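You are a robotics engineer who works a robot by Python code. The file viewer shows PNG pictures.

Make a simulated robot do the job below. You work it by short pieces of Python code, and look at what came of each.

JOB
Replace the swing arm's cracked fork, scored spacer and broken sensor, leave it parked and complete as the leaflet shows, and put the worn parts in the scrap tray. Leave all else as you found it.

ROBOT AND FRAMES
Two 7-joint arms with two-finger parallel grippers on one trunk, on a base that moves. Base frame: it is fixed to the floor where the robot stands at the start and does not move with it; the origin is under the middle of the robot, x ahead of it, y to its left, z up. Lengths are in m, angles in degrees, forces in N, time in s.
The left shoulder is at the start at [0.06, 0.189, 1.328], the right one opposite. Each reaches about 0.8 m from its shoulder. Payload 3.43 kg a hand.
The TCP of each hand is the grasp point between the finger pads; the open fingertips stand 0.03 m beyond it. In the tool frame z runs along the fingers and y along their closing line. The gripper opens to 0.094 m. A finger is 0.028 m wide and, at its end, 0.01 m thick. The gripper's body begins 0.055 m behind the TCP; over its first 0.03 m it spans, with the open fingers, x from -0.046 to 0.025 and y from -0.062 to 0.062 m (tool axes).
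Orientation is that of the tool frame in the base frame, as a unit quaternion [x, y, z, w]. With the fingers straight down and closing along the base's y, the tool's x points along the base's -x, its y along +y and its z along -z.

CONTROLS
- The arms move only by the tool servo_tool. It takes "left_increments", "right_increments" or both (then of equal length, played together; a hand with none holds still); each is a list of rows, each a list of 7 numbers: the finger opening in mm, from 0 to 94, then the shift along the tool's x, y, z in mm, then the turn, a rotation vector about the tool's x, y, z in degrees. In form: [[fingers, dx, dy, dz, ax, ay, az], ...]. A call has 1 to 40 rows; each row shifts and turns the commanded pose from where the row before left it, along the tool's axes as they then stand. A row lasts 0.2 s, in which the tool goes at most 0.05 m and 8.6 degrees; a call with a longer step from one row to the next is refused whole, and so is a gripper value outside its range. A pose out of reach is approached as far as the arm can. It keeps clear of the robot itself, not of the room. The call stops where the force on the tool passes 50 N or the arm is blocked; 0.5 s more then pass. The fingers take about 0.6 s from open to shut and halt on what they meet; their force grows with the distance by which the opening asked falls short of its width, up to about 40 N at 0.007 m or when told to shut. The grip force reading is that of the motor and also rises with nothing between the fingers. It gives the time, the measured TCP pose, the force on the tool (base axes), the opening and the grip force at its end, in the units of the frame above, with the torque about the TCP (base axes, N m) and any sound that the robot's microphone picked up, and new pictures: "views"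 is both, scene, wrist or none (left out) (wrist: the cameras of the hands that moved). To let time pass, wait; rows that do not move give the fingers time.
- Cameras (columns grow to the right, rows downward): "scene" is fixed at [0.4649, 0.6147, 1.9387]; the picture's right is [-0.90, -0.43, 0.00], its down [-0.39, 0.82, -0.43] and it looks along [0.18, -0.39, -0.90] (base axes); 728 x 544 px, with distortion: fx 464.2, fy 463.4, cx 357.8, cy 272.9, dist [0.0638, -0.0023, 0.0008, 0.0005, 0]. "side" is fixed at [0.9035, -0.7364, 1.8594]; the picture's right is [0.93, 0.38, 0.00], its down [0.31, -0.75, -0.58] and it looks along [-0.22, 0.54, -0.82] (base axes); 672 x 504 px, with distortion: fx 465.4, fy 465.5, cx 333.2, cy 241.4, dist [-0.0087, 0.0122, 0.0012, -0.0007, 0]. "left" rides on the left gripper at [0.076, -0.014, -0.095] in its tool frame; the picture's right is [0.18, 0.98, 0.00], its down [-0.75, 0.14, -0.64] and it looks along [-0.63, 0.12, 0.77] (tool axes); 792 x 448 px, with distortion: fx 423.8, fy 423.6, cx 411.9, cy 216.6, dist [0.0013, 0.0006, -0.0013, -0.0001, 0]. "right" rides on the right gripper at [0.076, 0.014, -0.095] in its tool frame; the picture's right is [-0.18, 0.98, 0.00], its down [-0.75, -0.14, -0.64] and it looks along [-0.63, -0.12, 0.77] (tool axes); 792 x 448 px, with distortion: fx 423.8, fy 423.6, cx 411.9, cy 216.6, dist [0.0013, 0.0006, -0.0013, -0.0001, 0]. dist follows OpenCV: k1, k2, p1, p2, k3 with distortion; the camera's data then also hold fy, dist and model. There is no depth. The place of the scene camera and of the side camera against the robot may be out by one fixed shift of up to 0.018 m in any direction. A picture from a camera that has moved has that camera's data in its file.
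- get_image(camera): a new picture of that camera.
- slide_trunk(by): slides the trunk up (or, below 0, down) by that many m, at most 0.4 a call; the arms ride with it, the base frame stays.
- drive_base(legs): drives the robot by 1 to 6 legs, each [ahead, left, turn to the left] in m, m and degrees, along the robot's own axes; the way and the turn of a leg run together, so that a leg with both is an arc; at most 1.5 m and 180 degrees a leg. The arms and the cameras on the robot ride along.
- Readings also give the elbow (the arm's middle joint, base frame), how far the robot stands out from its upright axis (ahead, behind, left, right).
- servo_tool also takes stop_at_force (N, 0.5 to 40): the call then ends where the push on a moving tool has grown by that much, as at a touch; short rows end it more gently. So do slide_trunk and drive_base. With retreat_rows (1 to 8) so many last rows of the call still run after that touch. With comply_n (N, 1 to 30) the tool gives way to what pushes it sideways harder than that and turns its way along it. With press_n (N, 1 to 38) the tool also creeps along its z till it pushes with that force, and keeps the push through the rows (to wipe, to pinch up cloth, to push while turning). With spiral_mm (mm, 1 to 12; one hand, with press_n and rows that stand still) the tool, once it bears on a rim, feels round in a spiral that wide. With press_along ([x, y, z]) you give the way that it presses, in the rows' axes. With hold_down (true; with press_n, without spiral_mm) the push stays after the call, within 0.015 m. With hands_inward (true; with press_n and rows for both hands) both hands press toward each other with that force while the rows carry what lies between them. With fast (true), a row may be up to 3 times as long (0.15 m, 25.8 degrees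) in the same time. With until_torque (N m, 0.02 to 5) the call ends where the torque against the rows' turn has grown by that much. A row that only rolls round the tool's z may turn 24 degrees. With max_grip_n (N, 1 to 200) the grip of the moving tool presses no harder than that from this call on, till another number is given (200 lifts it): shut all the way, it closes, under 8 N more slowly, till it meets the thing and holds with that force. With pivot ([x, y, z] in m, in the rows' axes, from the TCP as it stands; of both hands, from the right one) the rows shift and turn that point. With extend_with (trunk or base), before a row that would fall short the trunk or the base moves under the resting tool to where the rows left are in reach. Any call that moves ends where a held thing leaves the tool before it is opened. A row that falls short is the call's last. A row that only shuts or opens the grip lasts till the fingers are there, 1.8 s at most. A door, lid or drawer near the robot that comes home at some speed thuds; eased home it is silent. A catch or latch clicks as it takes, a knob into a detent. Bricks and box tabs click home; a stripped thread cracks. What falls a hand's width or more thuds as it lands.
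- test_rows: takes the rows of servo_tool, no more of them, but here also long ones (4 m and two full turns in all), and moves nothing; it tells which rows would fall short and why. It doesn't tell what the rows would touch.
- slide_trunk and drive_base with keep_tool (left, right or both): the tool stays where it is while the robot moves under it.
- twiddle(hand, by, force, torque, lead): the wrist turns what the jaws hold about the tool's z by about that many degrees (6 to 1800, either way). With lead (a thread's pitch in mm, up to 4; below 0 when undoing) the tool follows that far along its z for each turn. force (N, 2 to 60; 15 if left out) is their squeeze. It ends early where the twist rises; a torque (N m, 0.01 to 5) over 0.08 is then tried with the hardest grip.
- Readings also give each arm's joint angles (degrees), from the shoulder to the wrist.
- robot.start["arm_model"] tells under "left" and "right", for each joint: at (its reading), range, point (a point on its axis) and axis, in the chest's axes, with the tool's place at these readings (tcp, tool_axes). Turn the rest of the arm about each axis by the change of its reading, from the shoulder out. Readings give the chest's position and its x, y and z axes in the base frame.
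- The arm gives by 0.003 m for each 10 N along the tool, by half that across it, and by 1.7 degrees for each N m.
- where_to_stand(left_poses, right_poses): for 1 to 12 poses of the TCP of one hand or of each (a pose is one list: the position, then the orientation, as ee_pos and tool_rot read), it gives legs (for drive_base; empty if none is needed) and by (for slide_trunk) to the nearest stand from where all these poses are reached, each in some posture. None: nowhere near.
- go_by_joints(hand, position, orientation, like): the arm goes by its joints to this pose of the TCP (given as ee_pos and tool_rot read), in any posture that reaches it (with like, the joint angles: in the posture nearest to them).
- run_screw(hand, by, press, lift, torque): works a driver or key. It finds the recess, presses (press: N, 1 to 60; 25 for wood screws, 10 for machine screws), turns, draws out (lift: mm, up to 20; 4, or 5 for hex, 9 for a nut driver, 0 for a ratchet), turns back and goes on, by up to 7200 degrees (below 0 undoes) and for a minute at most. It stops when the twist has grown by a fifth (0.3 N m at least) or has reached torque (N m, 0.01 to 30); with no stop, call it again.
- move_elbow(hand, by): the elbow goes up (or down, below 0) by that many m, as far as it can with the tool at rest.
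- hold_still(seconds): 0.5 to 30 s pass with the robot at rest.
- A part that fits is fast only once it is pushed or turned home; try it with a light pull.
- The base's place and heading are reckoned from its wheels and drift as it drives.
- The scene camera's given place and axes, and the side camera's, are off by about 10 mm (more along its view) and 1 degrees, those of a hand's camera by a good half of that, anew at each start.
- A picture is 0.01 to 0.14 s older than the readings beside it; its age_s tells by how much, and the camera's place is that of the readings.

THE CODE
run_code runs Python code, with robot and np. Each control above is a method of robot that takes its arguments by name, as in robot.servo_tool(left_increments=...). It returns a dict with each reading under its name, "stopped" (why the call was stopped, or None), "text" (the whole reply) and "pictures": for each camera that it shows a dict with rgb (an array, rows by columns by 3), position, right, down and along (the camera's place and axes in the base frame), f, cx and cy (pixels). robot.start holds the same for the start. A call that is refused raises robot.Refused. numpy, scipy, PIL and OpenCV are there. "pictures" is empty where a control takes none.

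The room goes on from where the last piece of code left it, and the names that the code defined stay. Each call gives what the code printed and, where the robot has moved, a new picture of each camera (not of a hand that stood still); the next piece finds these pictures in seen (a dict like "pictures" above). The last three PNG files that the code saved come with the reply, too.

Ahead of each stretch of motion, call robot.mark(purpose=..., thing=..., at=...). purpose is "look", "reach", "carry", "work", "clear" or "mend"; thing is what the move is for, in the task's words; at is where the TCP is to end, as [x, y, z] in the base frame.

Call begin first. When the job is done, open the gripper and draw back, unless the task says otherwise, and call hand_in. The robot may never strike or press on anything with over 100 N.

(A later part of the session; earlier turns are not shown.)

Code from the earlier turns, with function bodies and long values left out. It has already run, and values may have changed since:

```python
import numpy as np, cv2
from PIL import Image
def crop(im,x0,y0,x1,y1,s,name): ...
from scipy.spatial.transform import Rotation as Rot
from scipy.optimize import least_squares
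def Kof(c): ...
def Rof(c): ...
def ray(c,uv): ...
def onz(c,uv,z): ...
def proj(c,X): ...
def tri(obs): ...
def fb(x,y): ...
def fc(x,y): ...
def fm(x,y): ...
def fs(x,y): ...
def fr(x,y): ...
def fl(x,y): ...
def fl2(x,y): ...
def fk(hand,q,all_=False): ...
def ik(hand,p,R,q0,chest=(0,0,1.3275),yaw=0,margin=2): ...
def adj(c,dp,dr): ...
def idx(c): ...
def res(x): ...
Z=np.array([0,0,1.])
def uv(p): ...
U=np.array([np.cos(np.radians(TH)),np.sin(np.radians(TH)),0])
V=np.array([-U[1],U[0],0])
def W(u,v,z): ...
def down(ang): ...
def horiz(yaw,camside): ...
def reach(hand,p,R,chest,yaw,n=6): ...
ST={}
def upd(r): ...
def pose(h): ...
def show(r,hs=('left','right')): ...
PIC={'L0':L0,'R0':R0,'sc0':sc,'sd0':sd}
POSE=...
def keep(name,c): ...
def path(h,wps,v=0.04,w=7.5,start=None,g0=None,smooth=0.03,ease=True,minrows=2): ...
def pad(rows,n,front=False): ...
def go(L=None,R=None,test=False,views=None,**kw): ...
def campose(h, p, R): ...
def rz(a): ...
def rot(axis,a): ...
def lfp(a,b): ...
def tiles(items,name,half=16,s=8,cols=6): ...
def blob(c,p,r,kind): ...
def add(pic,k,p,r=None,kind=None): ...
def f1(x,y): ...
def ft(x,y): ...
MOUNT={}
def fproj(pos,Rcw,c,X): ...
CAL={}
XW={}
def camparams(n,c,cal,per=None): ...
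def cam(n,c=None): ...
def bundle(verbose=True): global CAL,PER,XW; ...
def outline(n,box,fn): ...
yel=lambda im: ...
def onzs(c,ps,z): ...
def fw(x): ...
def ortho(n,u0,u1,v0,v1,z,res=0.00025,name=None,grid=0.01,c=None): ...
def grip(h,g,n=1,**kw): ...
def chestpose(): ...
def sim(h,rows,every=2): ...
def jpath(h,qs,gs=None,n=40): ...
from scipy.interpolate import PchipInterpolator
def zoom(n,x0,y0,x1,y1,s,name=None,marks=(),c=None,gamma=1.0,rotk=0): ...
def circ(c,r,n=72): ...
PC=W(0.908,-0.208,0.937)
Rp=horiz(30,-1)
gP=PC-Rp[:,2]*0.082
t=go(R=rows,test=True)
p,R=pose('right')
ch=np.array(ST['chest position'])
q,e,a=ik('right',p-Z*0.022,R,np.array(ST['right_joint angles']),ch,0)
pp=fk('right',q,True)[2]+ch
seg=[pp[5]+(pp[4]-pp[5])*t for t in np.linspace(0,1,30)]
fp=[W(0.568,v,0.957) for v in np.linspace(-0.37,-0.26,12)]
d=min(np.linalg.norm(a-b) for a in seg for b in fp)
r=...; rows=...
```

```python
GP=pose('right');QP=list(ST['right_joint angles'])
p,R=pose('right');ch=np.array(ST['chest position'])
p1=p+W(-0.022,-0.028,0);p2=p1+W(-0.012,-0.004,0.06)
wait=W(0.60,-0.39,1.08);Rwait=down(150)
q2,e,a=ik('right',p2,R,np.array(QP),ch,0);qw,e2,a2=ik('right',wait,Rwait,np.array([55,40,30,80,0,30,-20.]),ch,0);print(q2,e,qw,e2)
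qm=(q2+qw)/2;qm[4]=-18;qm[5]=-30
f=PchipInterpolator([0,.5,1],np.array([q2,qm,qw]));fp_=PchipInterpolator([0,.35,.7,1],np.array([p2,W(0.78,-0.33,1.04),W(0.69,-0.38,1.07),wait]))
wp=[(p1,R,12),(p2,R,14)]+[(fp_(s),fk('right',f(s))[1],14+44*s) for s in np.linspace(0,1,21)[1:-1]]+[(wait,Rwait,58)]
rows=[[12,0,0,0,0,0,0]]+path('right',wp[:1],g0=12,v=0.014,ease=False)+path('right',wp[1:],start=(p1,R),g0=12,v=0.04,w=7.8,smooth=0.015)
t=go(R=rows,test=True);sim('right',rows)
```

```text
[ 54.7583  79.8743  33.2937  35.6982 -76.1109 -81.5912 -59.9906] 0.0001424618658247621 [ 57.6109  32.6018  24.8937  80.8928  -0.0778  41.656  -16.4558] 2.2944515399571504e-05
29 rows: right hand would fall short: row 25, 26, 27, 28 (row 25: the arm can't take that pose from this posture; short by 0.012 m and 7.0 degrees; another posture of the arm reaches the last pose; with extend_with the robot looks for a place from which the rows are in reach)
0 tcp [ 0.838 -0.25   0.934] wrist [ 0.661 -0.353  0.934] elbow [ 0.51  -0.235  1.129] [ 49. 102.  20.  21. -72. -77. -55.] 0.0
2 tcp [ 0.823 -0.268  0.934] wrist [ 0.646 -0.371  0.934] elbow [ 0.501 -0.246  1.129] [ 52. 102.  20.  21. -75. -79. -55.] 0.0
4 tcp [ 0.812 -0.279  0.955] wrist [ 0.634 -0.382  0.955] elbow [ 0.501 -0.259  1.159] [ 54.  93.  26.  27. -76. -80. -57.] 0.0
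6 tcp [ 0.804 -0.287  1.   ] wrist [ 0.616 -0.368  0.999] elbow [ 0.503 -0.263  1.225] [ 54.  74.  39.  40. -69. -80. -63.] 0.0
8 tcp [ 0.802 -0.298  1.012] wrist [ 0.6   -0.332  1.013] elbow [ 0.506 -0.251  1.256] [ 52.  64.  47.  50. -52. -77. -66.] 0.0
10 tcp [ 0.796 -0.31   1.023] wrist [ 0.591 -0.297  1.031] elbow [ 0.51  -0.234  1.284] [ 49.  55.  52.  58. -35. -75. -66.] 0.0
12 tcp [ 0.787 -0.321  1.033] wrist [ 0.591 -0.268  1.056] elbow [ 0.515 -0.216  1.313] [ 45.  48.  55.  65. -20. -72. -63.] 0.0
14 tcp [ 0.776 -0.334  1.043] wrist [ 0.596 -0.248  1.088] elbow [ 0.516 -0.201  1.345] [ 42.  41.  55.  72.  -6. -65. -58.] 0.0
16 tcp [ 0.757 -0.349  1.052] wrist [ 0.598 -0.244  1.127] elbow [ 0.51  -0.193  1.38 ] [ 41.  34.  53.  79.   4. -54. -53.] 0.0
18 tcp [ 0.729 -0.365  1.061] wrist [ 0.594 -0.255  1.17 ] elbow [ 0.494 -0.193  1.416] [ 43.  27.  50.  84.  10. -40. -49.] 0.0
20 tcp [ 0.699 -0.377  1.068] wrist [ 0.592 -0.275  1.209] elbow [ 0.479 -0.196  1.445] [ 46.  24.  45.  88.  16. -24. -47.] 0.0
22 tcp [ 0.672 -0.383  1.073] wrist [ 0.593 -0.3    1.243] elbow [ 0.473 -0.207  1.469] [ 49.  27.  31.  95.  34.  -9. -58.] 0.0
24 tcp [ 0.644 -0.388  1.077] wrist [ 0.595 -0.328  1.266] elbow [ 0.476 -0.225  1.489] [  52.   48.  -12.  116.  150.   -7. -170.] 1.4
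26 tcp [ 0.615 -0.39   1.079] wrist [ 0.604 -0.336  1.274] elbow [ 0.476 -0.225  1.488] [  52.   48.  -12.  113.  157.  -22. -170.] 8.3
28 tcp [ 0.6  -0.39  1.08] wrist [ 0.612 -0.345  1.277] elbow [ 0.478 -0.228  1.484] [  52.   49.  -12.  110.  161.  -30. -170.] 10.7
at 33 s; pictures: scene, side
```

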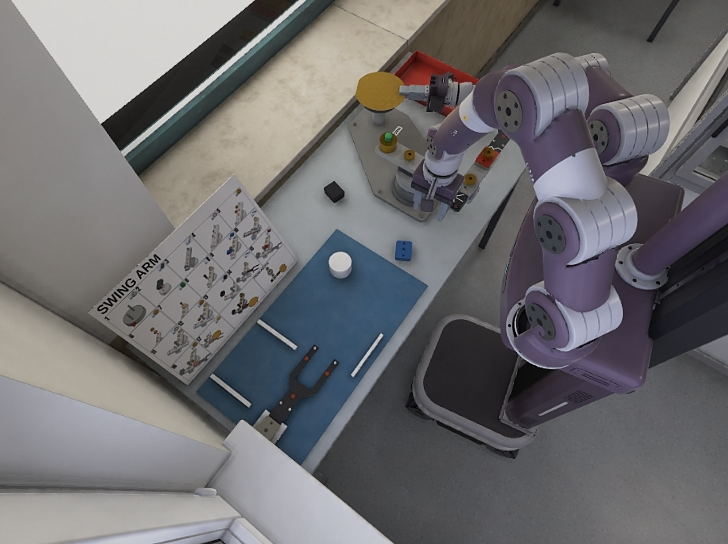

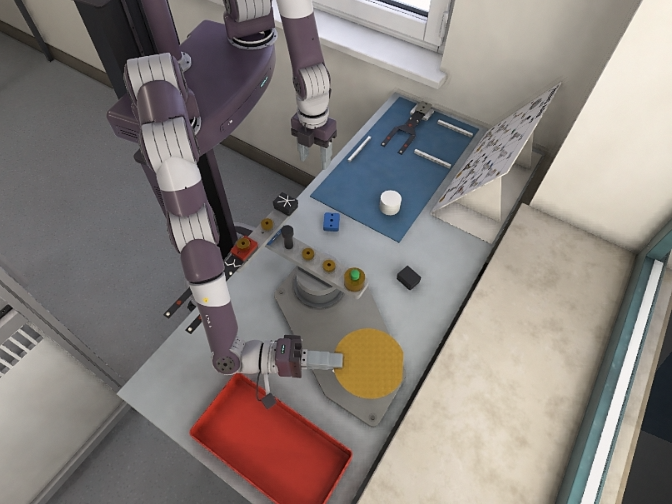

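```python
def forearm_clear(h,rows,pts_):
    p,R=pose(h);q=np.array(ST[h+'_joint angles']);ch=np.array(ST['chest position']);o=[]
    for w in rows:
        p=p+R@np.array(w[1:4])/1000;R=R@Rot.from_rotvec(np.radians(w[4:])).as_matrix()
        q,e,a=ik(h,p,R,q,ch,0);pp=fk(h,q,True)[2]+ch
        seg=np.array([pp[5]+(pp[4]-pp[5])*t for t in np.linspace(0,1,20)]+[pp[5]+(p-pp[5])*t for t in np.linspace(0,.7,10)])
        o.append(np.min(np.linalg.norm(seg[:,None]-np.array(pts_)[None],axis=2)))
    return np.round(o,3)
FORKP=[W(u,v,0.957) for v in np.linspace(-0.37,-0.27,12) for u in(0.488,0.568)]+[W(0.547,v,0.957) for v in np.linspace(-0.25,-0.17,8)]+[W(0.528,-0.144,0.99)]
p1=p+W(-0.012,-0.036,0);p2=p1+W(-0.004,-0.006,0.05)
q2,e,a=ik('right',p2,R,np.array(QP),ch,0)
qm=(q2+qw)/2;qm[4]=-14;qm[5]=-28;qm[0]=54
f=PchipInterpolator([0,.5,1],np.array([q2,qm,qw]))
wp=[(p1,R,12),(p2,R,14)]+[(fk('right',f(s))[0]+ch,fk('right',f(s))[1],14+44*s) for s in np.linspace(0,1,21)[1:-1]]+[(wait,Rwait,58)]
rows=[[12,0,0,0,0,0,0]]+path('right',wp[:1],g0=12,v=0.014,ease=False)+path('right',wp[1:],start=(p1,R),g0=12,v=0.042,w=7.8,smooth=0.015)
t=go(R=rows,test=True);sim('right',rows,3);print(forearm_clear('right',rows,FORKP))
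```

```text
29 rows: every row is in reach
0 tcp [ 0.838 -0.25   0.934] wrist [ 0.661 -0.353  0.934] elbow [ 0.51  -0.235  1.129] [ 49. 102.  20.  21. -72. -77. -55.] 0.0
3 tcp [ 0.826 -0.286  0.934] wrist [ 0.649 -0.389  0.934] elbow [ 0.495 -0.249  1.112] [ 53. 110.  10.  18. -77. -78. -49.] 0.0
6 tcp [ 0.839 -0.324  1.003] wrist [ 0.648 -0.398  0.999] elbow [ 0.509 -0.268  1.195] [ 54.  86.  25.  32. -68. -76. -53.] 0.0
9 tcp [ 0.86  -0.4    1.038] wrist [ 0.655 -0.403  1.034] elbow [ 0.513 -0.272  1.226] [ 54.  79.  27.  36. -50. -65. -48.] 0.0
12 tcp [ 0.855 -0.466  1.058] wrist [ 0.659 -0.407  1.071] elbow [ 0.515 -0.273  1.26 ] [ 54.  72.  28.  41. -34. -52. -43.] 0.0
15 tcp [ 0.832 -0.508  1.063] wrist [ 0.66  -0.407  1.113] elbow [ 0.515 -0.272  1.299] [ 54.  64.  29.  47. -20. -38. -38.] 0.0
18 tcp [ 0.794 -0.515  1.057] wrist [ 0.656 -0.405  1.161] elbow [ 0.509 -0.268  1.345] [ 54.  56.  28.  56. -11. -20. -33.] 0.0
21 tcp [ 0.74  -0.494  1.051] wrist [ 0.643 -0.401  1.206] elbow [ 0.497 -0.262  1.39 ] [ 55.  48.  26.  65.  -6.  -0. -27.] 0.0
24 tcp [ 0.674 -0.45   1.056] wrist [ 0.624 -0.397  1.248] elbow [ 0.48  -0.253  1.429] [ 56.  40.  25.  74.  -2.  20. -22.] 0.0
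27 tcp [ 0.608 -0.396  1.077] wrist [ 0.603 -0.391  1.282] elbow [ 0.461 -0.243  1.462] [ 57.  34.  24.  81.  -0.  39. -17.] 0.0
28 tcp [ 0.6  -0.39  1.08] wrist [ 0.6   -0.39   1.285] elbow [ 0.459 -0.241  1.465] [ 58.  33.  24.  82.  -0.  41. -16.] 0.0
[0.068 0.064 0.059 0.055 0.068 0.085 0.094 0.102 0.111 0.121 0.13  0.14  0.15  0.161 0.173 0.185 0.198 0.211 0.223 0.229 0.229 0.222 0.211 0.201 0.192 0.187
 0.185 0.187 0.188]
at 33 s; pictures: scene, side
```

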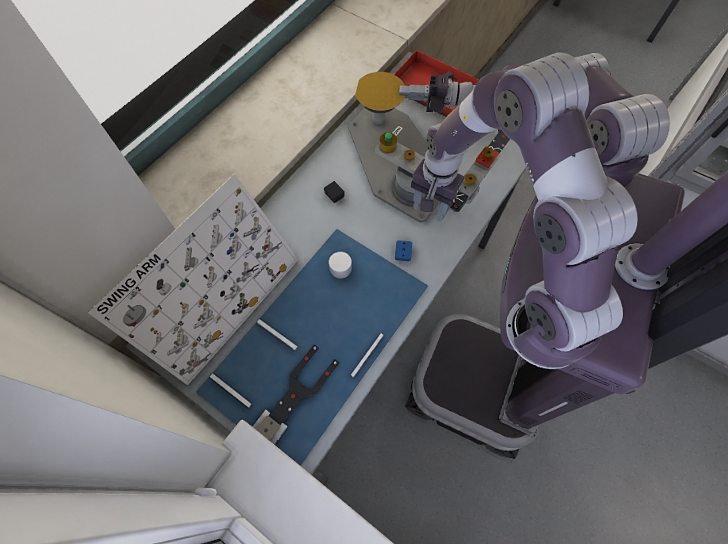

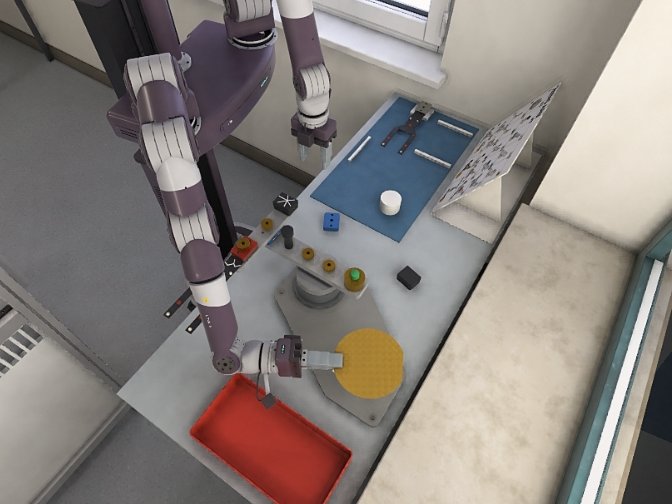

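```python
wr=p-R[:,2]*0.205
def swing(a,dz=0):
    Ra=rz(a)@R;return (wr+Ra[:,2]*0.205+Z*dz,Ra)
p1,R1_=swing(-18)
q2,e,a=ik('right',*swing(-27,0.04),np.array(QP),ch,0)
qm=(q2+qw)/2;qm[4]=-8;qm[5]=-24;qm[0]=52
f=PchipInterpolator([0,.5,1],np.array([q2,qm,qw]))
wp=[swing(-27,0.04)+(14,)]+[(fk('right',f(s))[0]+ch,fk('right',f(s))[1],14+44*s) for s in np.linspace(0,1,21)[1:-1]]+[(wait,Rwait,58)]
rows=[[12,0,0,0,0,0,0]]+path('right',[swing(a)+(12,) for a in(-6,-12,-18)],g0=12,v=0.02,ease=False,smooth=0.001)+path('right',wp,start=(p1,R1_),g0=12,v=0.042,w=7.8,smooth=0.015)
t=go(R=rows,test=True);print(forearm_clear('right',rows,FORKP))
if 'every row' in t['text']:
    robot.mark(purpose='clear',thing='wafer',at=wait.tolist())
    r=go(R=rows,views='wrist');keep('R8',r['pictures']['right'])
    keep('sd3',robot.get_image(camera='side')['pictures']['side'])
    zoom('sd3',300,300,430,430,6,'b.png',[(circ(PC,0.075),(255,0,0))])
```

```text
27 rows: every row is in reach
[0.068 0.068 0.068 0.068 0.068 0.078 0.092 0.103 0.113 0.123 0.133 0.145 0.157 0.17  0.184 0.199 0.212 0.22  0.221 0.215 0.205 0.196 0.189 0.184 0.184 0.187
 0.188]
t 39.7 stopped: None
  right uvz [ 0.6013 -0.3916  1.0811] x [-0.865  0.502  0.003] z [-0.001  0.004 -1.   ] F [0.9, -0.1, 0.7] T [0.02, -0.03, 0.05] w 0.0578 gf 0.0 q [58.0, 37.7, 15.6, 87.2, 0.1, 39.7, -16.8]
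  | right joints allow a turn about the tool's z of: [190.0, -150.0]
at 40 s; pictures: scene, right, side, b.png
```

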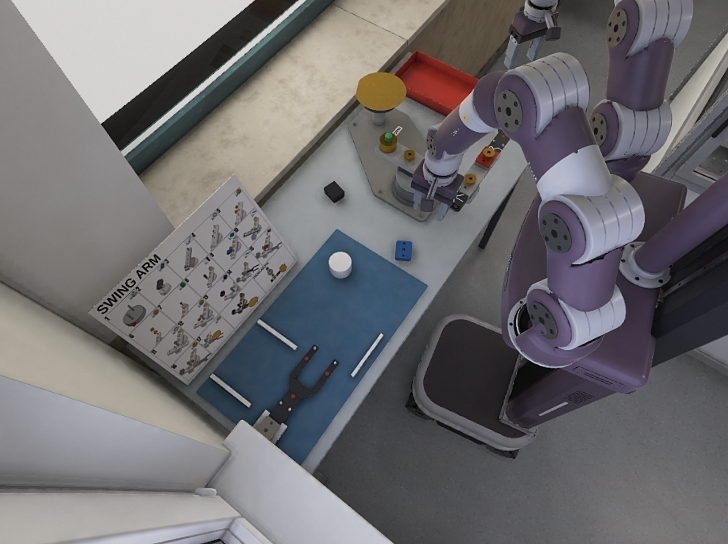

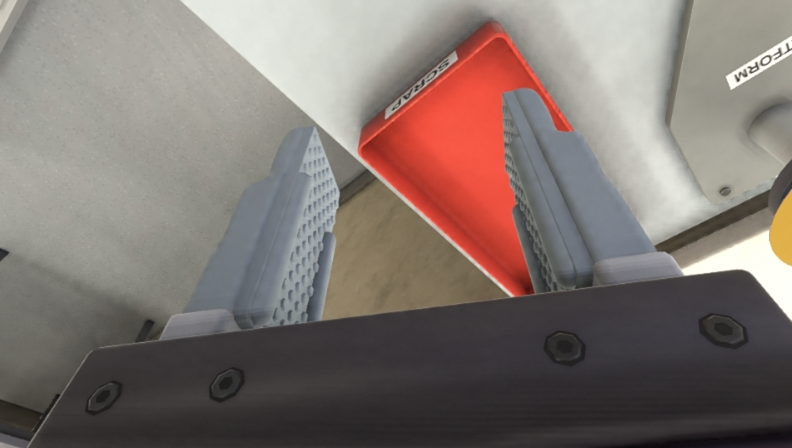

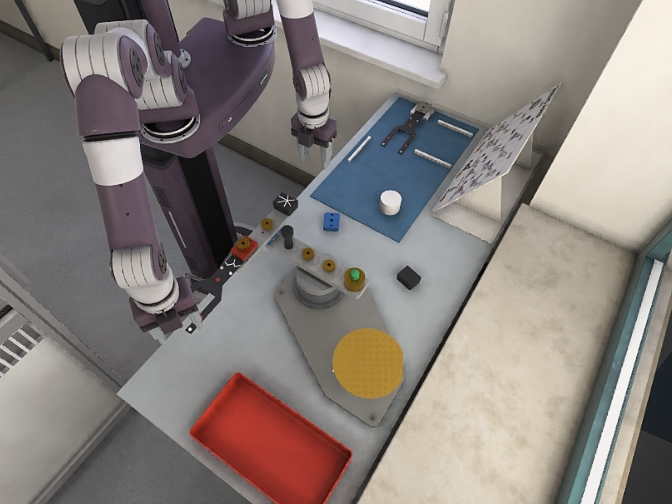

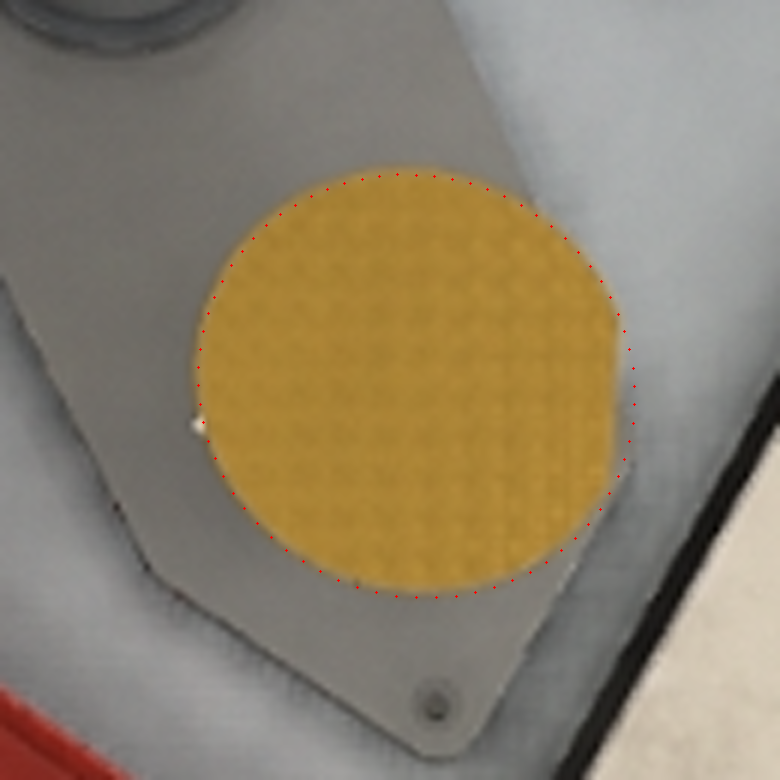

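```python
tg=W(0.528,-0.1443,1.035)
rows=path('left',[(tg+Z*0.012,down(90),44),(tg,None,44)],v=0.04,smooth=0.02)
t=go(L=rows,test=True)
robot.mark(purpose='reach',thing='fork nut',at=(tg-Z*0.029).tolist())
r=go(L=rows,views='wrist');keep('L6',r['pictures']['left'])
zoom('L6',260,0,560,300,4,'a.png',[(circ(XW['nutFork'],0.015,24),(255,0,0)),(circ(XW['nutCross'],0.015,24),(255,0,0))])
```

```text
9 rows: every row is in reach
t 42.6 stopped: None
  left uvz [ 0.5282 -0.1432  1.0328] x [-0.001  1.     0.   ] z [ 0.  0. -1.] F [0.1, -0.3, 0.4] T [0.02, -0.02, 0.0] w 0.0443 gf 0.1 q [-66.6, 61.8, 10.0, 55.1, 0.0, 52.9, -34.5]
  | left joints allow a turn about the tool's z of: [130.0, -200.0]
at 43 s; pictures: scene, left, side, a.png
```

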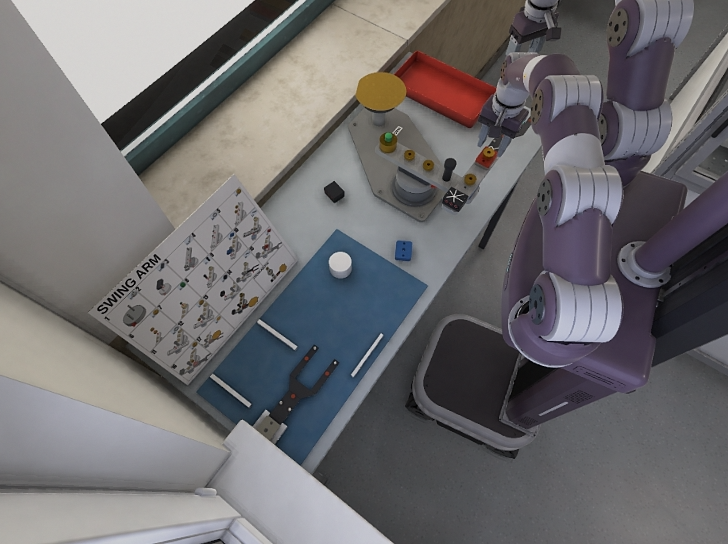

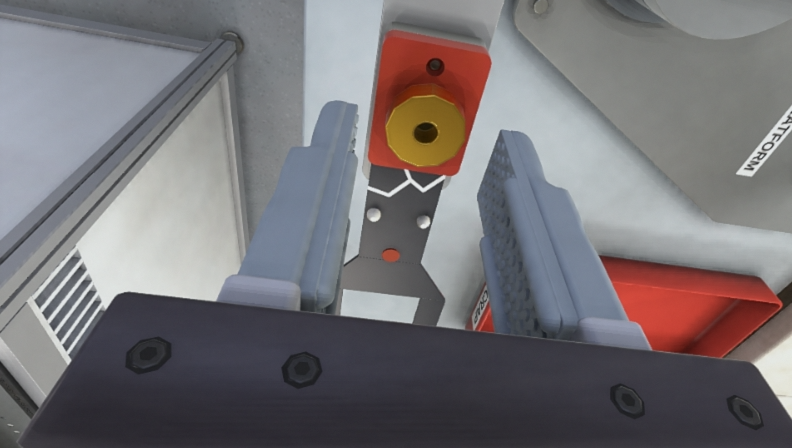

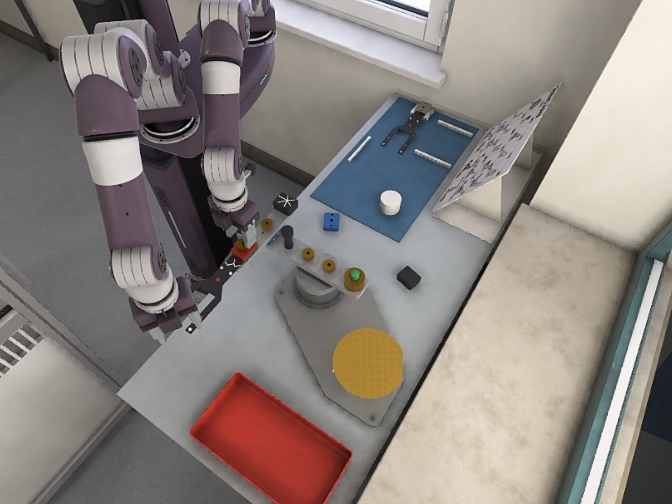

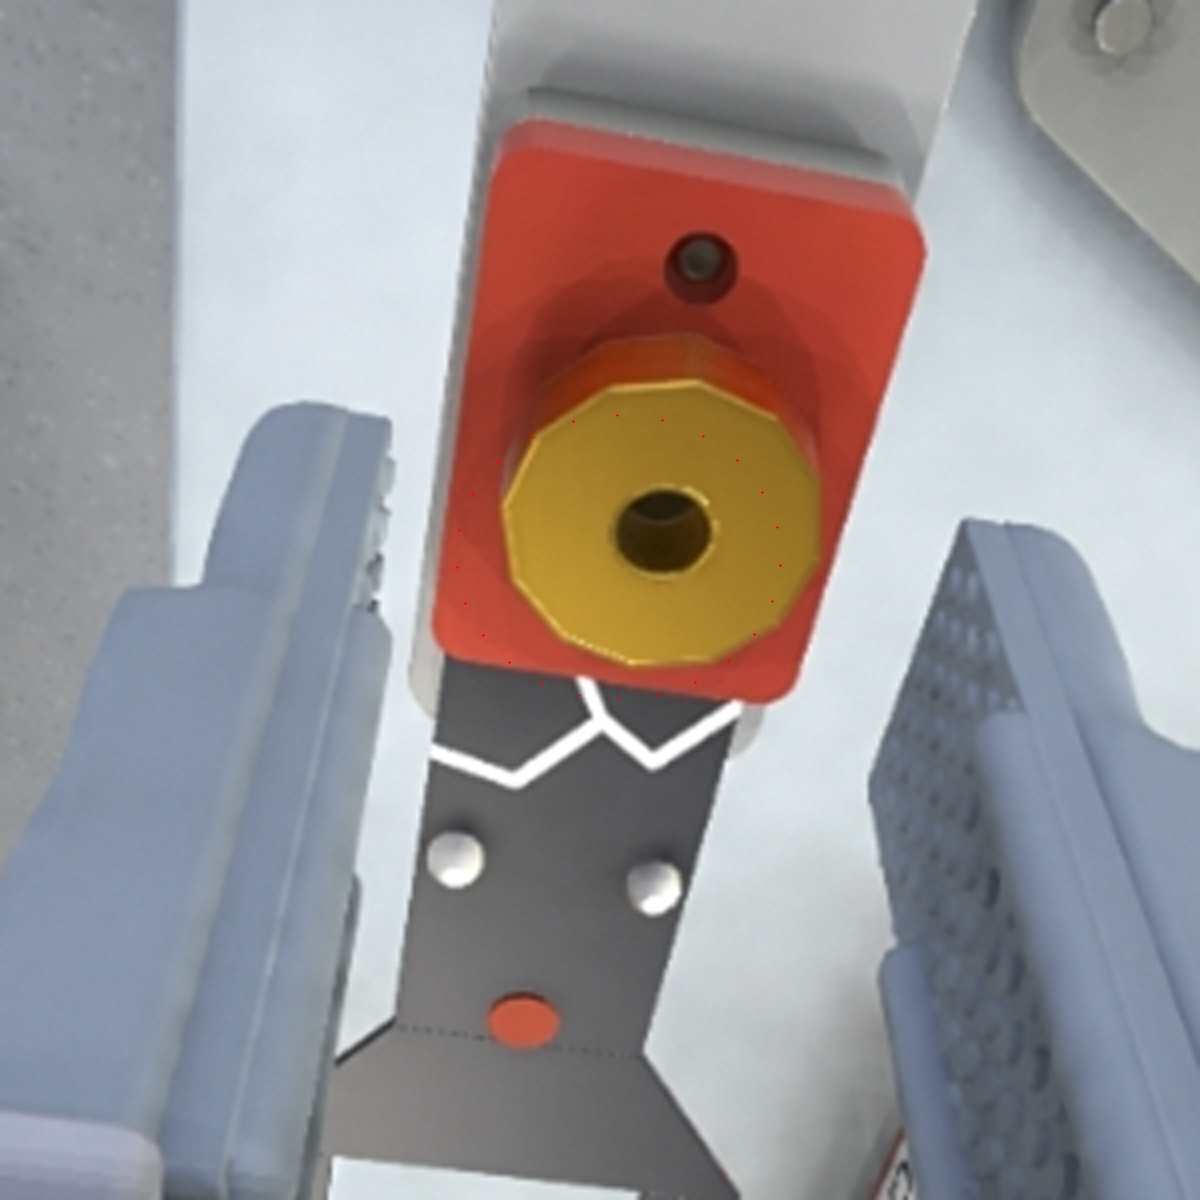

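```python
def sample(im,q):
    return cv2.remap(im,q[...,0].astype(np.float32),q[...,1].astype(np.float32),cv2.INTER_CUBIC,borderMode=cv2.BORDER_REPLICATE)
def edgefit(c,model,x0,free=None,search=(6,3,2,2),sig=None,name=None,s=5,minq=0.25,pad_=25,gamma=1.0):
    """model(x)-> (pts Nx3 world, tangents Nx3). Fits x to picture edges."""
    im=cv2.GaussianBlur(c['rgb'].astype(np.float32),(0,0),0.5);x=np.array(x0,float);free=list(range(len(x))) if free is None else free
    pos,Rc=c['position'],Rof(c);pr=lambda X:fproj(pos,Rc,c,X)
    for sr in search:
        Xs,T=model(x);q=pr(Xs);t=pr(Xs+T*1e-4)-q;t/=np.linalg.norm(t,axis=1)[:,None];nrm=np.c_[-t[:,1],t[:,0]]
        d=np.arange(-sr-1,sr+1.01,0.25)
        prof=np.mean([sample(im,q[:,None]+nrm[:,None]*d[None,:,None]+t[:,None]*o) for o in(-1,0,1)],axis=0)
        g=np.linalg.norm(prof[:,4:]-prof[:,:-4],axis=2);dd=d[2:-2]
        j=np.argmax(g*np.exp(-0.5*(dd/(1.3*sr))**2),axis=1);st=g[np.arange(len(j)),j]
        off=np.array([np.average(dd[max(0,k-3):k+4],weights=np.maximum(g[i,max(0,k-3):k+4]-0.5*st[i],1e-6)) for i,k in enumerate(j)])
        ok=(st>minq*np.median(st))&(q[:,0]>2)&(q[:,1]>2)&(q[:,0]<im.shape[1]-3)&(q[:,1]<im.shape[0]-3);e=q+nrm*off[:,None]
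        def f(y):
            xx=x.copy();xx[free]=y
            r=((pr(model(xx)[0])-e)*nrm).sum(1)[ok]/0.3
            return r if sig is None else np.r_[r,((xx-np.array(x0))/np.array(sig))[free]]
        sol=least_squares(f,x[free],loss='cauchy',x_scale='jac');x[free]=sol.x
    rms=np.median(np.abs(f(sol.x)[:ok.sum()]))*0.3
    if name:
        q=pr(model(x)[0]);x0_,y0_=np.maximum(q.min(0).astype(int)-pad_,0);x1,y1=q.max(0).astype(int)+pad_
        s=min(s,max(1,int(1300/max(x1-x0_,y1-y0_))))
        o=cv2.resize((255*(c['rgb'][y0_:y1,x0_:x1]/255.)**gamma).astype(np.uint8),None,fx=s,fy=s,interpolation=cv2.INTER_CUBIC).copy()
        for a in q: cv2.circle(o,(int((a[0]-x0_+.5)*s),int((a[1]-y0_+.5)*s)),1,(0,255,0),-1)
        Image.fromarray(o).save(name)
    return x,rms
def poly(cx,cy,r,n,ph,per=4):
    a=ph+np.arange(n+1)*2*np.pi/n;v=np.c_[cx+r*np.cos(a),cy+r*np.sin(a)];P_=[];T=[]
    for i in range(n):
        for t in np.linspace(.2,.8,per): P_.append(v[i]+(v[i+1]-v[i])*t);T.append(v[i+1]-v[i])
    T=np.array(T);return np.array(P_),T/np.linalg.norm(T,axis=1)[:,None]
def circ2(cx,cy,r,n=20,a0=0,a1=360):
    a=np.radians(np.linspace(a0,a1,n,endpoint=False));return np.c_[cx+r*np.cos(a),cy+r*np.sin(a)],np.c_[-np.sin(a),np.cos(a)]
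def line2(a,b,n=10):
    a,b=np.array(a,float),np.array(b,float);t=np.linspace(0,1,n)[:,None];return a+(b-a)*t,np.tile((b-a)/np.linalg.norm(b-a),(n,1))
UVZ=np.c_[U,V,Z]
def place(parts,o,yaw=0,tilt=(0,0),F=None):
    """parts: list of ((pts2,tan2),z) in part frame -> world; o in uvz (or in frame F=(p,R))"""
    P_=np.vstack([np.c_[p,np.full(len(p),z)] for (p,t),z in parts]);T=np.vstack([np.c_[t,np.zeros(len(t))] for (p,t),z in parts])
    R=Rot.from_rotvec([np.radians(tilt[0]),np.radians(tilt[1]),0]).as_matrix()@rz(yaw)
    p0,B=(np.zeros(3),UVZ) if F is None else F
    return (P_@R.T+np.array(o))@B.T+p0,T@R.T@B.T
def toolof(n):
    # tool pose consistent with the picture's own camera data
    t,M=MOUNT[n[0]];c=PIC[n];R=Rof(c).T@M.T;return c['position']-R@t,R
def hcam(n): 
    pos,Rc=camparams(n,PIC[n],CAL);d=dict(PIC[n]);d['position']=pos;d['right'],d['down'],d['along']=Rc;return d
def nutfit(n,px,z,name='a.png',R_=0.015):
    c=hcam(n);o=uv(onz(c,px,z));best=None
    for ph in(0,7.5,15,22.5):
        m=lambda x:place([(poly(0,0,R_,12,0),0)],x[:3],x[3])
        x,e=edgefit(c,m,[*o,ph],search=(4,2,2))
        if best is None or e<best[1]: best=(x,e)
    x,e=edgefit(c,m,best[0],search=(2,),name=name);p,R=toolof(n)
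    print(n,'nut',x,'res',round(e,2),'in tool mm',R.T@(W(*x[:3])-p)*1000);return x
x=nutfit('L6',(260+664/4,531/4),0.988)
print(uv(toolof('L6')[0]))
d=np.abs(PIC['sd3']['rgb'].astype(int)-PIC['sd0']['rgb'].astype(int)).sum(2)
crop(np.clip(d*2,0,255).astype(np.uint8),150,170,430,440,3,'b.png')
```

```text
L6 nut [ 0.5316 -0.1402  0.988  30.4336] res 0.13 in tool mm [ 1.3572  1.2511 43.3877]
[ 0.5303 -0.1416  1.0313]
at 43 s; pictures: a.png, b.png
```

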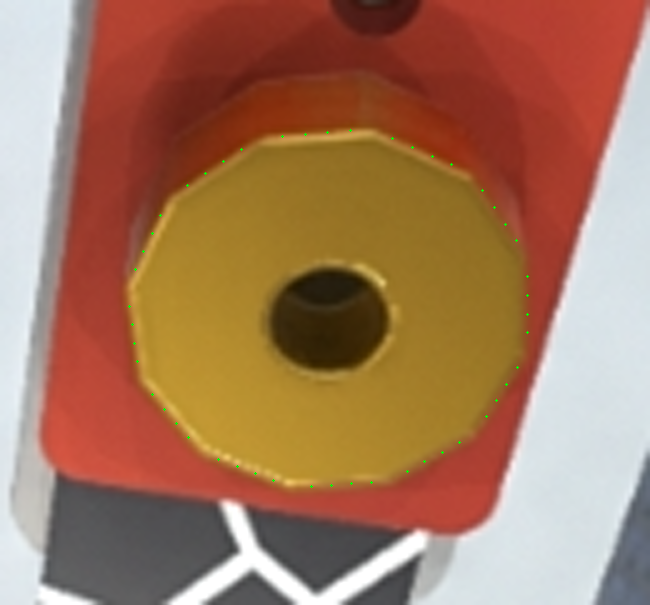

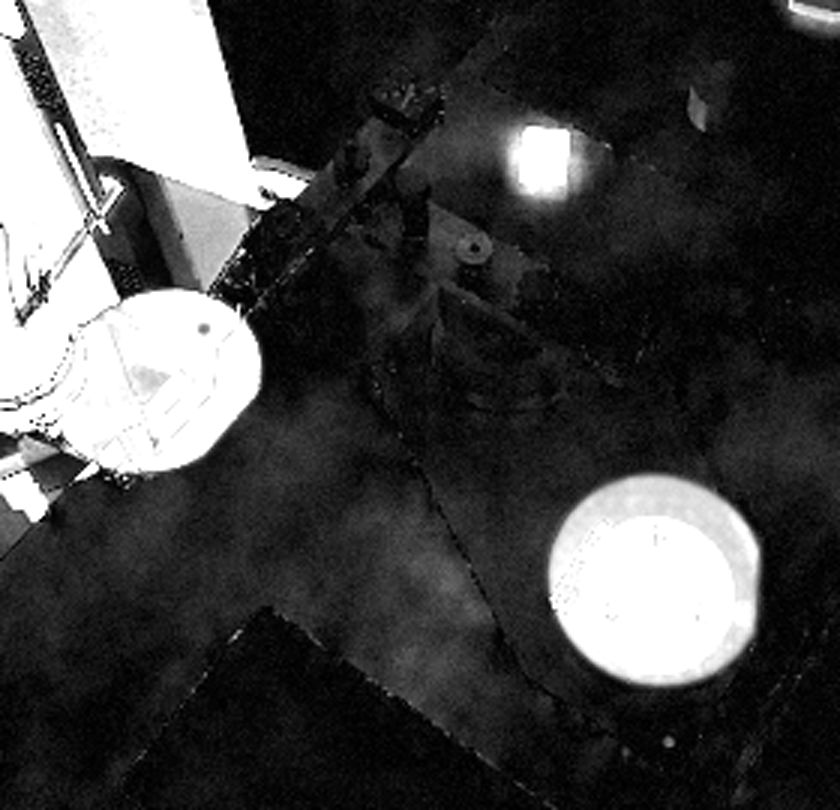

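```python
for n in sorted(POSE):
    p,R=POSE[n];c=PIC[n]
    print(n,R.T@(c['position']-p)*1000,np.degrees(Rot.from_matrix(MOUNT[n[0]][1].T@R.T@Rof(c).T).as_rotvec()),c['age_s'])
c=robot.get_image(camera='left')['pictures']['left'];print(c['position'],PIC['L6']['position'],seen['left']['position'],c['along'],PIC['L6']['along'])
keep('L6b',c);nutfit('L6b',(260+664/4,531/4),0.988);print(uv(toolof('L6b')[0]))
```

```text
L0 [ 76.59  -15.2   -94.947] [-0.0565 -0.0141  0.037 ] 0.109
L1 [ 76.0946 -16.3    -97.248 ] [0.0926 0.047  0.0193] 0.124
L2 [ 75.9273 -14.8188 -96.3693] [-0.0361 -0.0329 -0.0563] 0.12
L3 [ 76.3382 -14.9326 -96.139 ] [-0.0045 -0.0183 -0.0261] 0.113
L4 [ 76.8305 -15.204  -94.7004] [0.1213 0.0013 0.0225] 0.117
L5 [ 76.0311 -15.1064 -96.1222] [ 0.179  -0.0687 -0.1085] 0.13
L6 [ 77.6877 -13.3153 -94.8   ] [ 0.0478 -0.0228  0.0428] 0.108
R0 [ 75.      15.1922 -96.0698] [-0.0256  0.0199 -0.0381] 0.122
R1 [ 76.7645  13.5446 -95.5199] [ 0.0256 -0.0199  0.0381] 0.136
R2 [ 76.3589  14.6447 -95.9087] [-0.0161 -0.0951 -0.0922] 0.137
R3 [ 75.4186  16.5109 -95.8035] [-0.0441 -0.0335  0.07  ] 0.109
R4 [ 77.7647  13.9269 -94.1978] [-0.103  -0.014  -0.0722] 0.114
R5 [ 76.4882  14.9156 -94.4803] [0.0996 0.117  0.0368] 0.118
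R6 [ 77.1162  14.0724 -94.7371] [-0.0243  0.1385 -0.0434] 0.131
R7 [ 75.8858  14.8529 -95.0623] [0.0409 0.0396 0.0423] 0.139
R8 [ 77.6566  14.8247 -94.8012] [ 0.0871 -0.0287  0.1395] 0.111
[ 0.4926 -0.1634  1.1276] [ 0.4926 -0.1634  1.1276] [ 0.4926 -0.1634  1.1276] [-0.0046 -0.6416 -0.7671] [-0.0046 -0.6416 -0.7671]
L6b nut [ 0.5316 -0.1402  0.9881 30.4618] res 0.15 in tool mm [ 1.4247  1.2518 43.2454]
[ 0.5303 -0.1416  1.0313]
at 43 s; pictures: a.png
```

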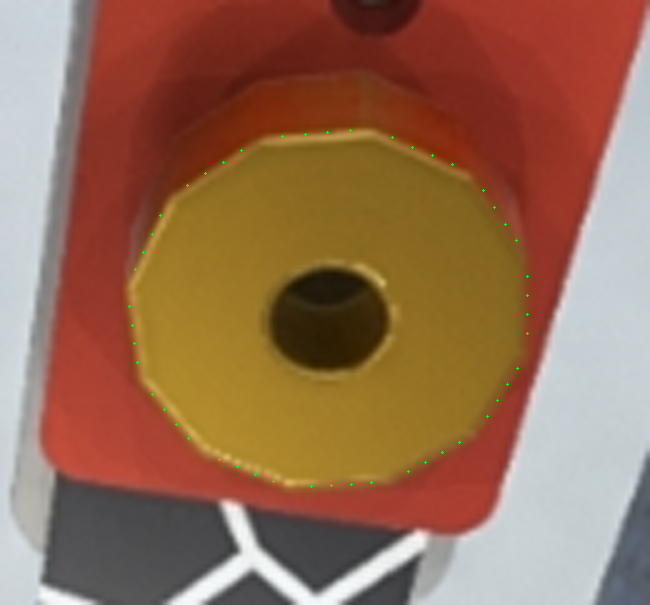

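```python
MOUNT['L']=(np.array([.0763,-.0146,-.0954]),MOUNT['L'][1]);MOUNT['R']=(np.array([.0763,.0146,-.0954]),MOUNT['R'][1])
# keep the camera-to-finger tie: shift the correction by the change of nominal mount
CAL['L'][:3]+=MOUNT['L'][1].T@(np.array([0.0762,-0.0154,-0.0962])-MOUNT['L'][0]);CAL['R'][:3]+=MOUNT['R'][1].T@(np.array([0.0759,0.0144,-0.0958])-MOUNT['R'][0])
x=nutfit('L6',(260+664/4,531/4),0.988,name=None)
def rel(h,wps,**kw):
    """waypoints in the present tool frame: (dx,dy,dz mm, rotvec deg, grip)"""
    return path(h,[(np.array(w[:3])/1000,Rot.from_rotvec(np.radians(w[3])).as_matrix() if not np.isscalar(w[3]) else rz(w[3]),w[4]) for w in wps],start=(np.zeros(3),np.eye(3)),**kw)
rows=rel('left',[(1.4,1.25,10,15,42),(1.4,1.25,25.3,15,38)],v=0.012,smooth=0.003)
r=go(L=rows,views='wrist');keep('L7',r['pictures']['left'])
x=nutfit('L7',proj(hcam('L7'),W(*x[:3])),0.988)
```

```text
L6 nut [ 0.5308 -0.1403  0.9888  0.5071] res 0.13 in tool mm [ 1.3927  1.2915 43.2916]
t 44.2 stopped: None
  left uvz [ 0.5282 -0.1409  1.0079] x [ 0.26   0.966 -0.002] z [-0.001 -0.001 -1.   ] F [-1.3, 0.3, -0.8] T [-0.03, 0.0, 0.02] w 0.0381 gf 0.1 q [-66.6, 64.1, 10.9, 54.2, 0.1, 50.7, -49.7]
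  | left joints allow a turn about the tool's z of: [120.0, -220.0]
L7 nut [ 0.5322 -0.1417  0.9869 -0.028 ] res 0.2 in tool mm [-0.263   2.9025 20.5903]
at 44 s; pictures: scene, left, side, a.png
```

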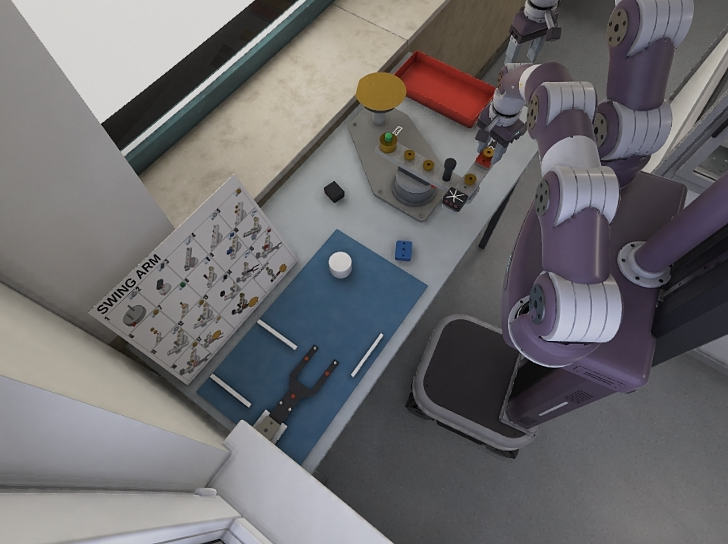

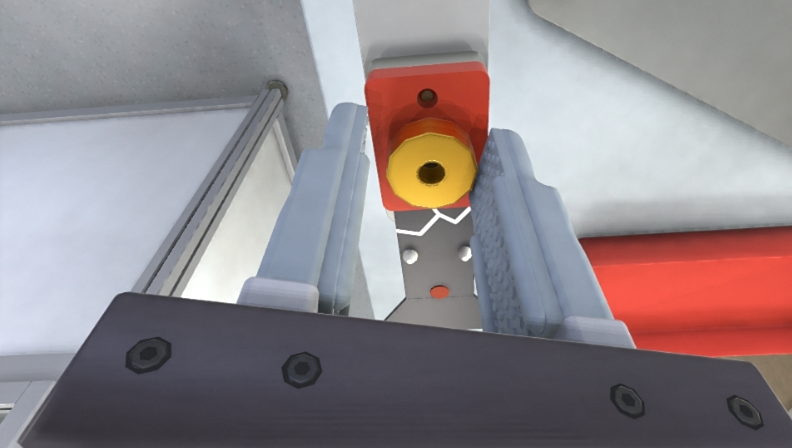

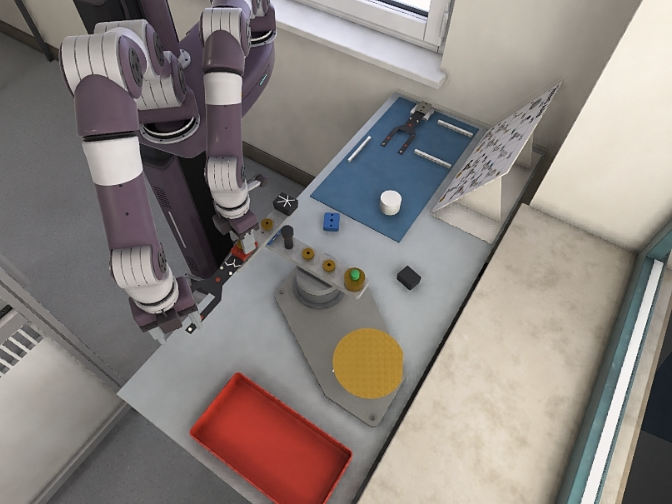

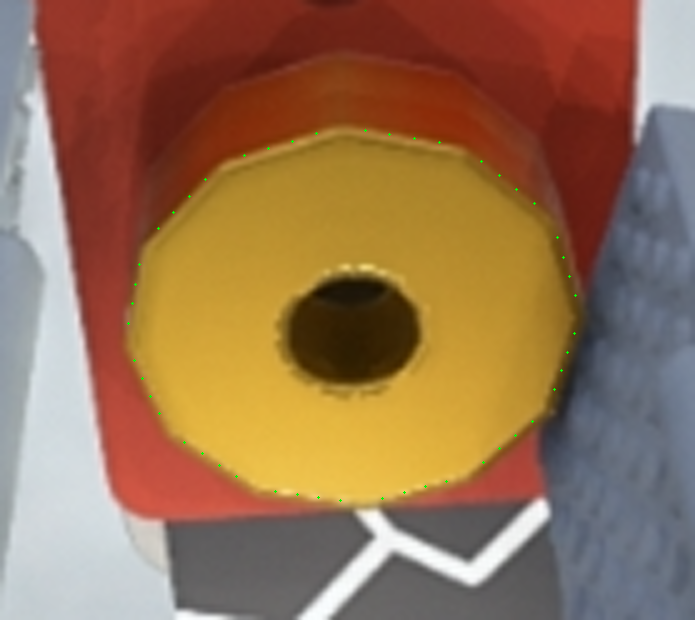

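```python
r=go(L=[[36,-0.2,2.0,1.0,0,0,0],[34,0,0.8,0.5,0,0,0],[0,0,0,0,0,0,0]],max_grip_n=30,views='wrist');keep('L8',r['pictures']['left'])
x=nutfit('L8',proj(hcam('L8'),W(*x[:3])),0.988)
```

```text
t 45.5 stopped: None
  left uvz [ 0.5319 -0.1422  1.0056] x [0.261 0.965 0.001] z [-0.001  0.001 -1.   ] F [1.9, 0.2, 0.5] T [-0.03, -0.04, -0.04] w 0.0279 gf 27.4 q [-66.3, 65.2, 10.3, 53.0, 0.1, 51.5, -49.9]
  | left joints allow a turn about the tool's z of: [120.0, -220.0]
L8 nut [ 0.5312 -0.1411  0.9862 -0.6389] res 0.21 in tool mm [-0.4526 -0.5537 19.3789]
at 46 s; pictures: scene, left, side, a.png
```

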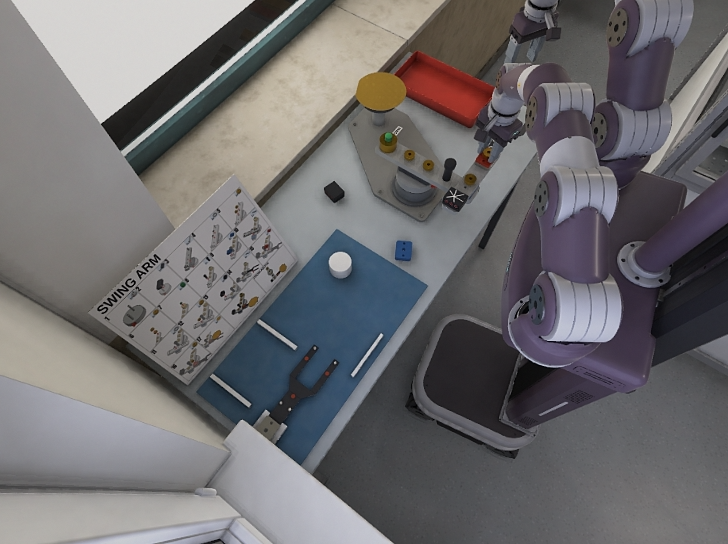

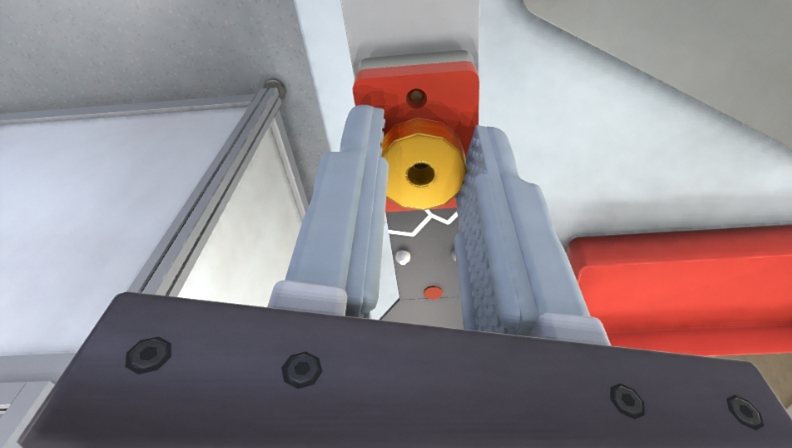

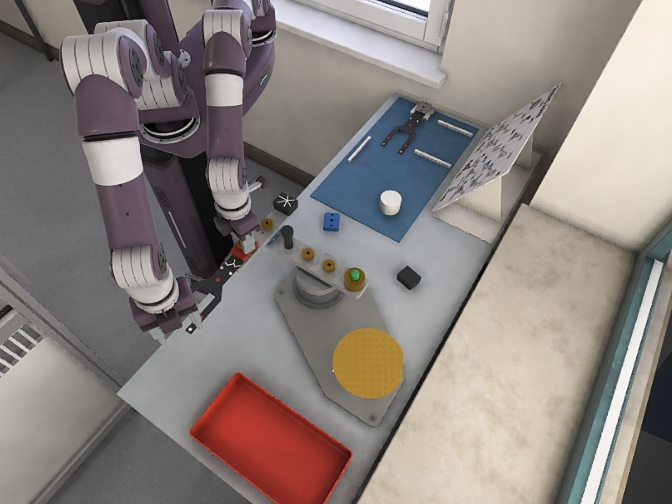

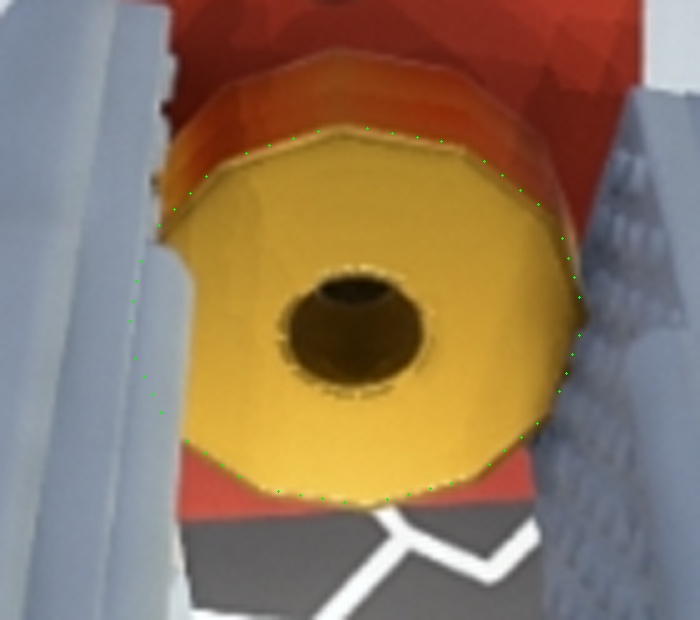

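```python
robot.mark(purpose='work',thing='fork nut',at=(pose('left')[0]+Z*0.01).tolist())
r=upd(robot.twiddle(hand='left',by=-720,force=25,torque=1.0,lead=-1.5));show(r,['left'])
keep('L9',robot.get_image(camera='left')['pictures']['left'])
x=nutfit('L9',proj(hcam('L9'),W(*x[:3])+Z*0.003),0.99)
```

```text
t 72.7 stopped: it turns too hard, or the strokes slip, at about 0.54 N m
  left uvz [ 0.5341 -0.1443  1.0082] x [-0.99   0.143  0.018] z [-0.018  0.004 -1.   ] F [0.6, -0.1, 0.2] T [0.02, -0.01, -0.01] w 0.0436 gf 0.0 q [-66.1, 66.3, 11.0, 48.9, 0.8, 54.3, 46.2]
  | fingers rolled: -238.0
  | strokes: 4
  | stopped: it turns too hard, or the strokes slip, at about 0.54 N m
L9 nut [ 0.5322 -0.1434  0.9857 14.3999] res 0.15 in tool mm [ 1.5119 -0.1869 20.4043]
at 73 s; pictures: scene, left, side, a.png
```

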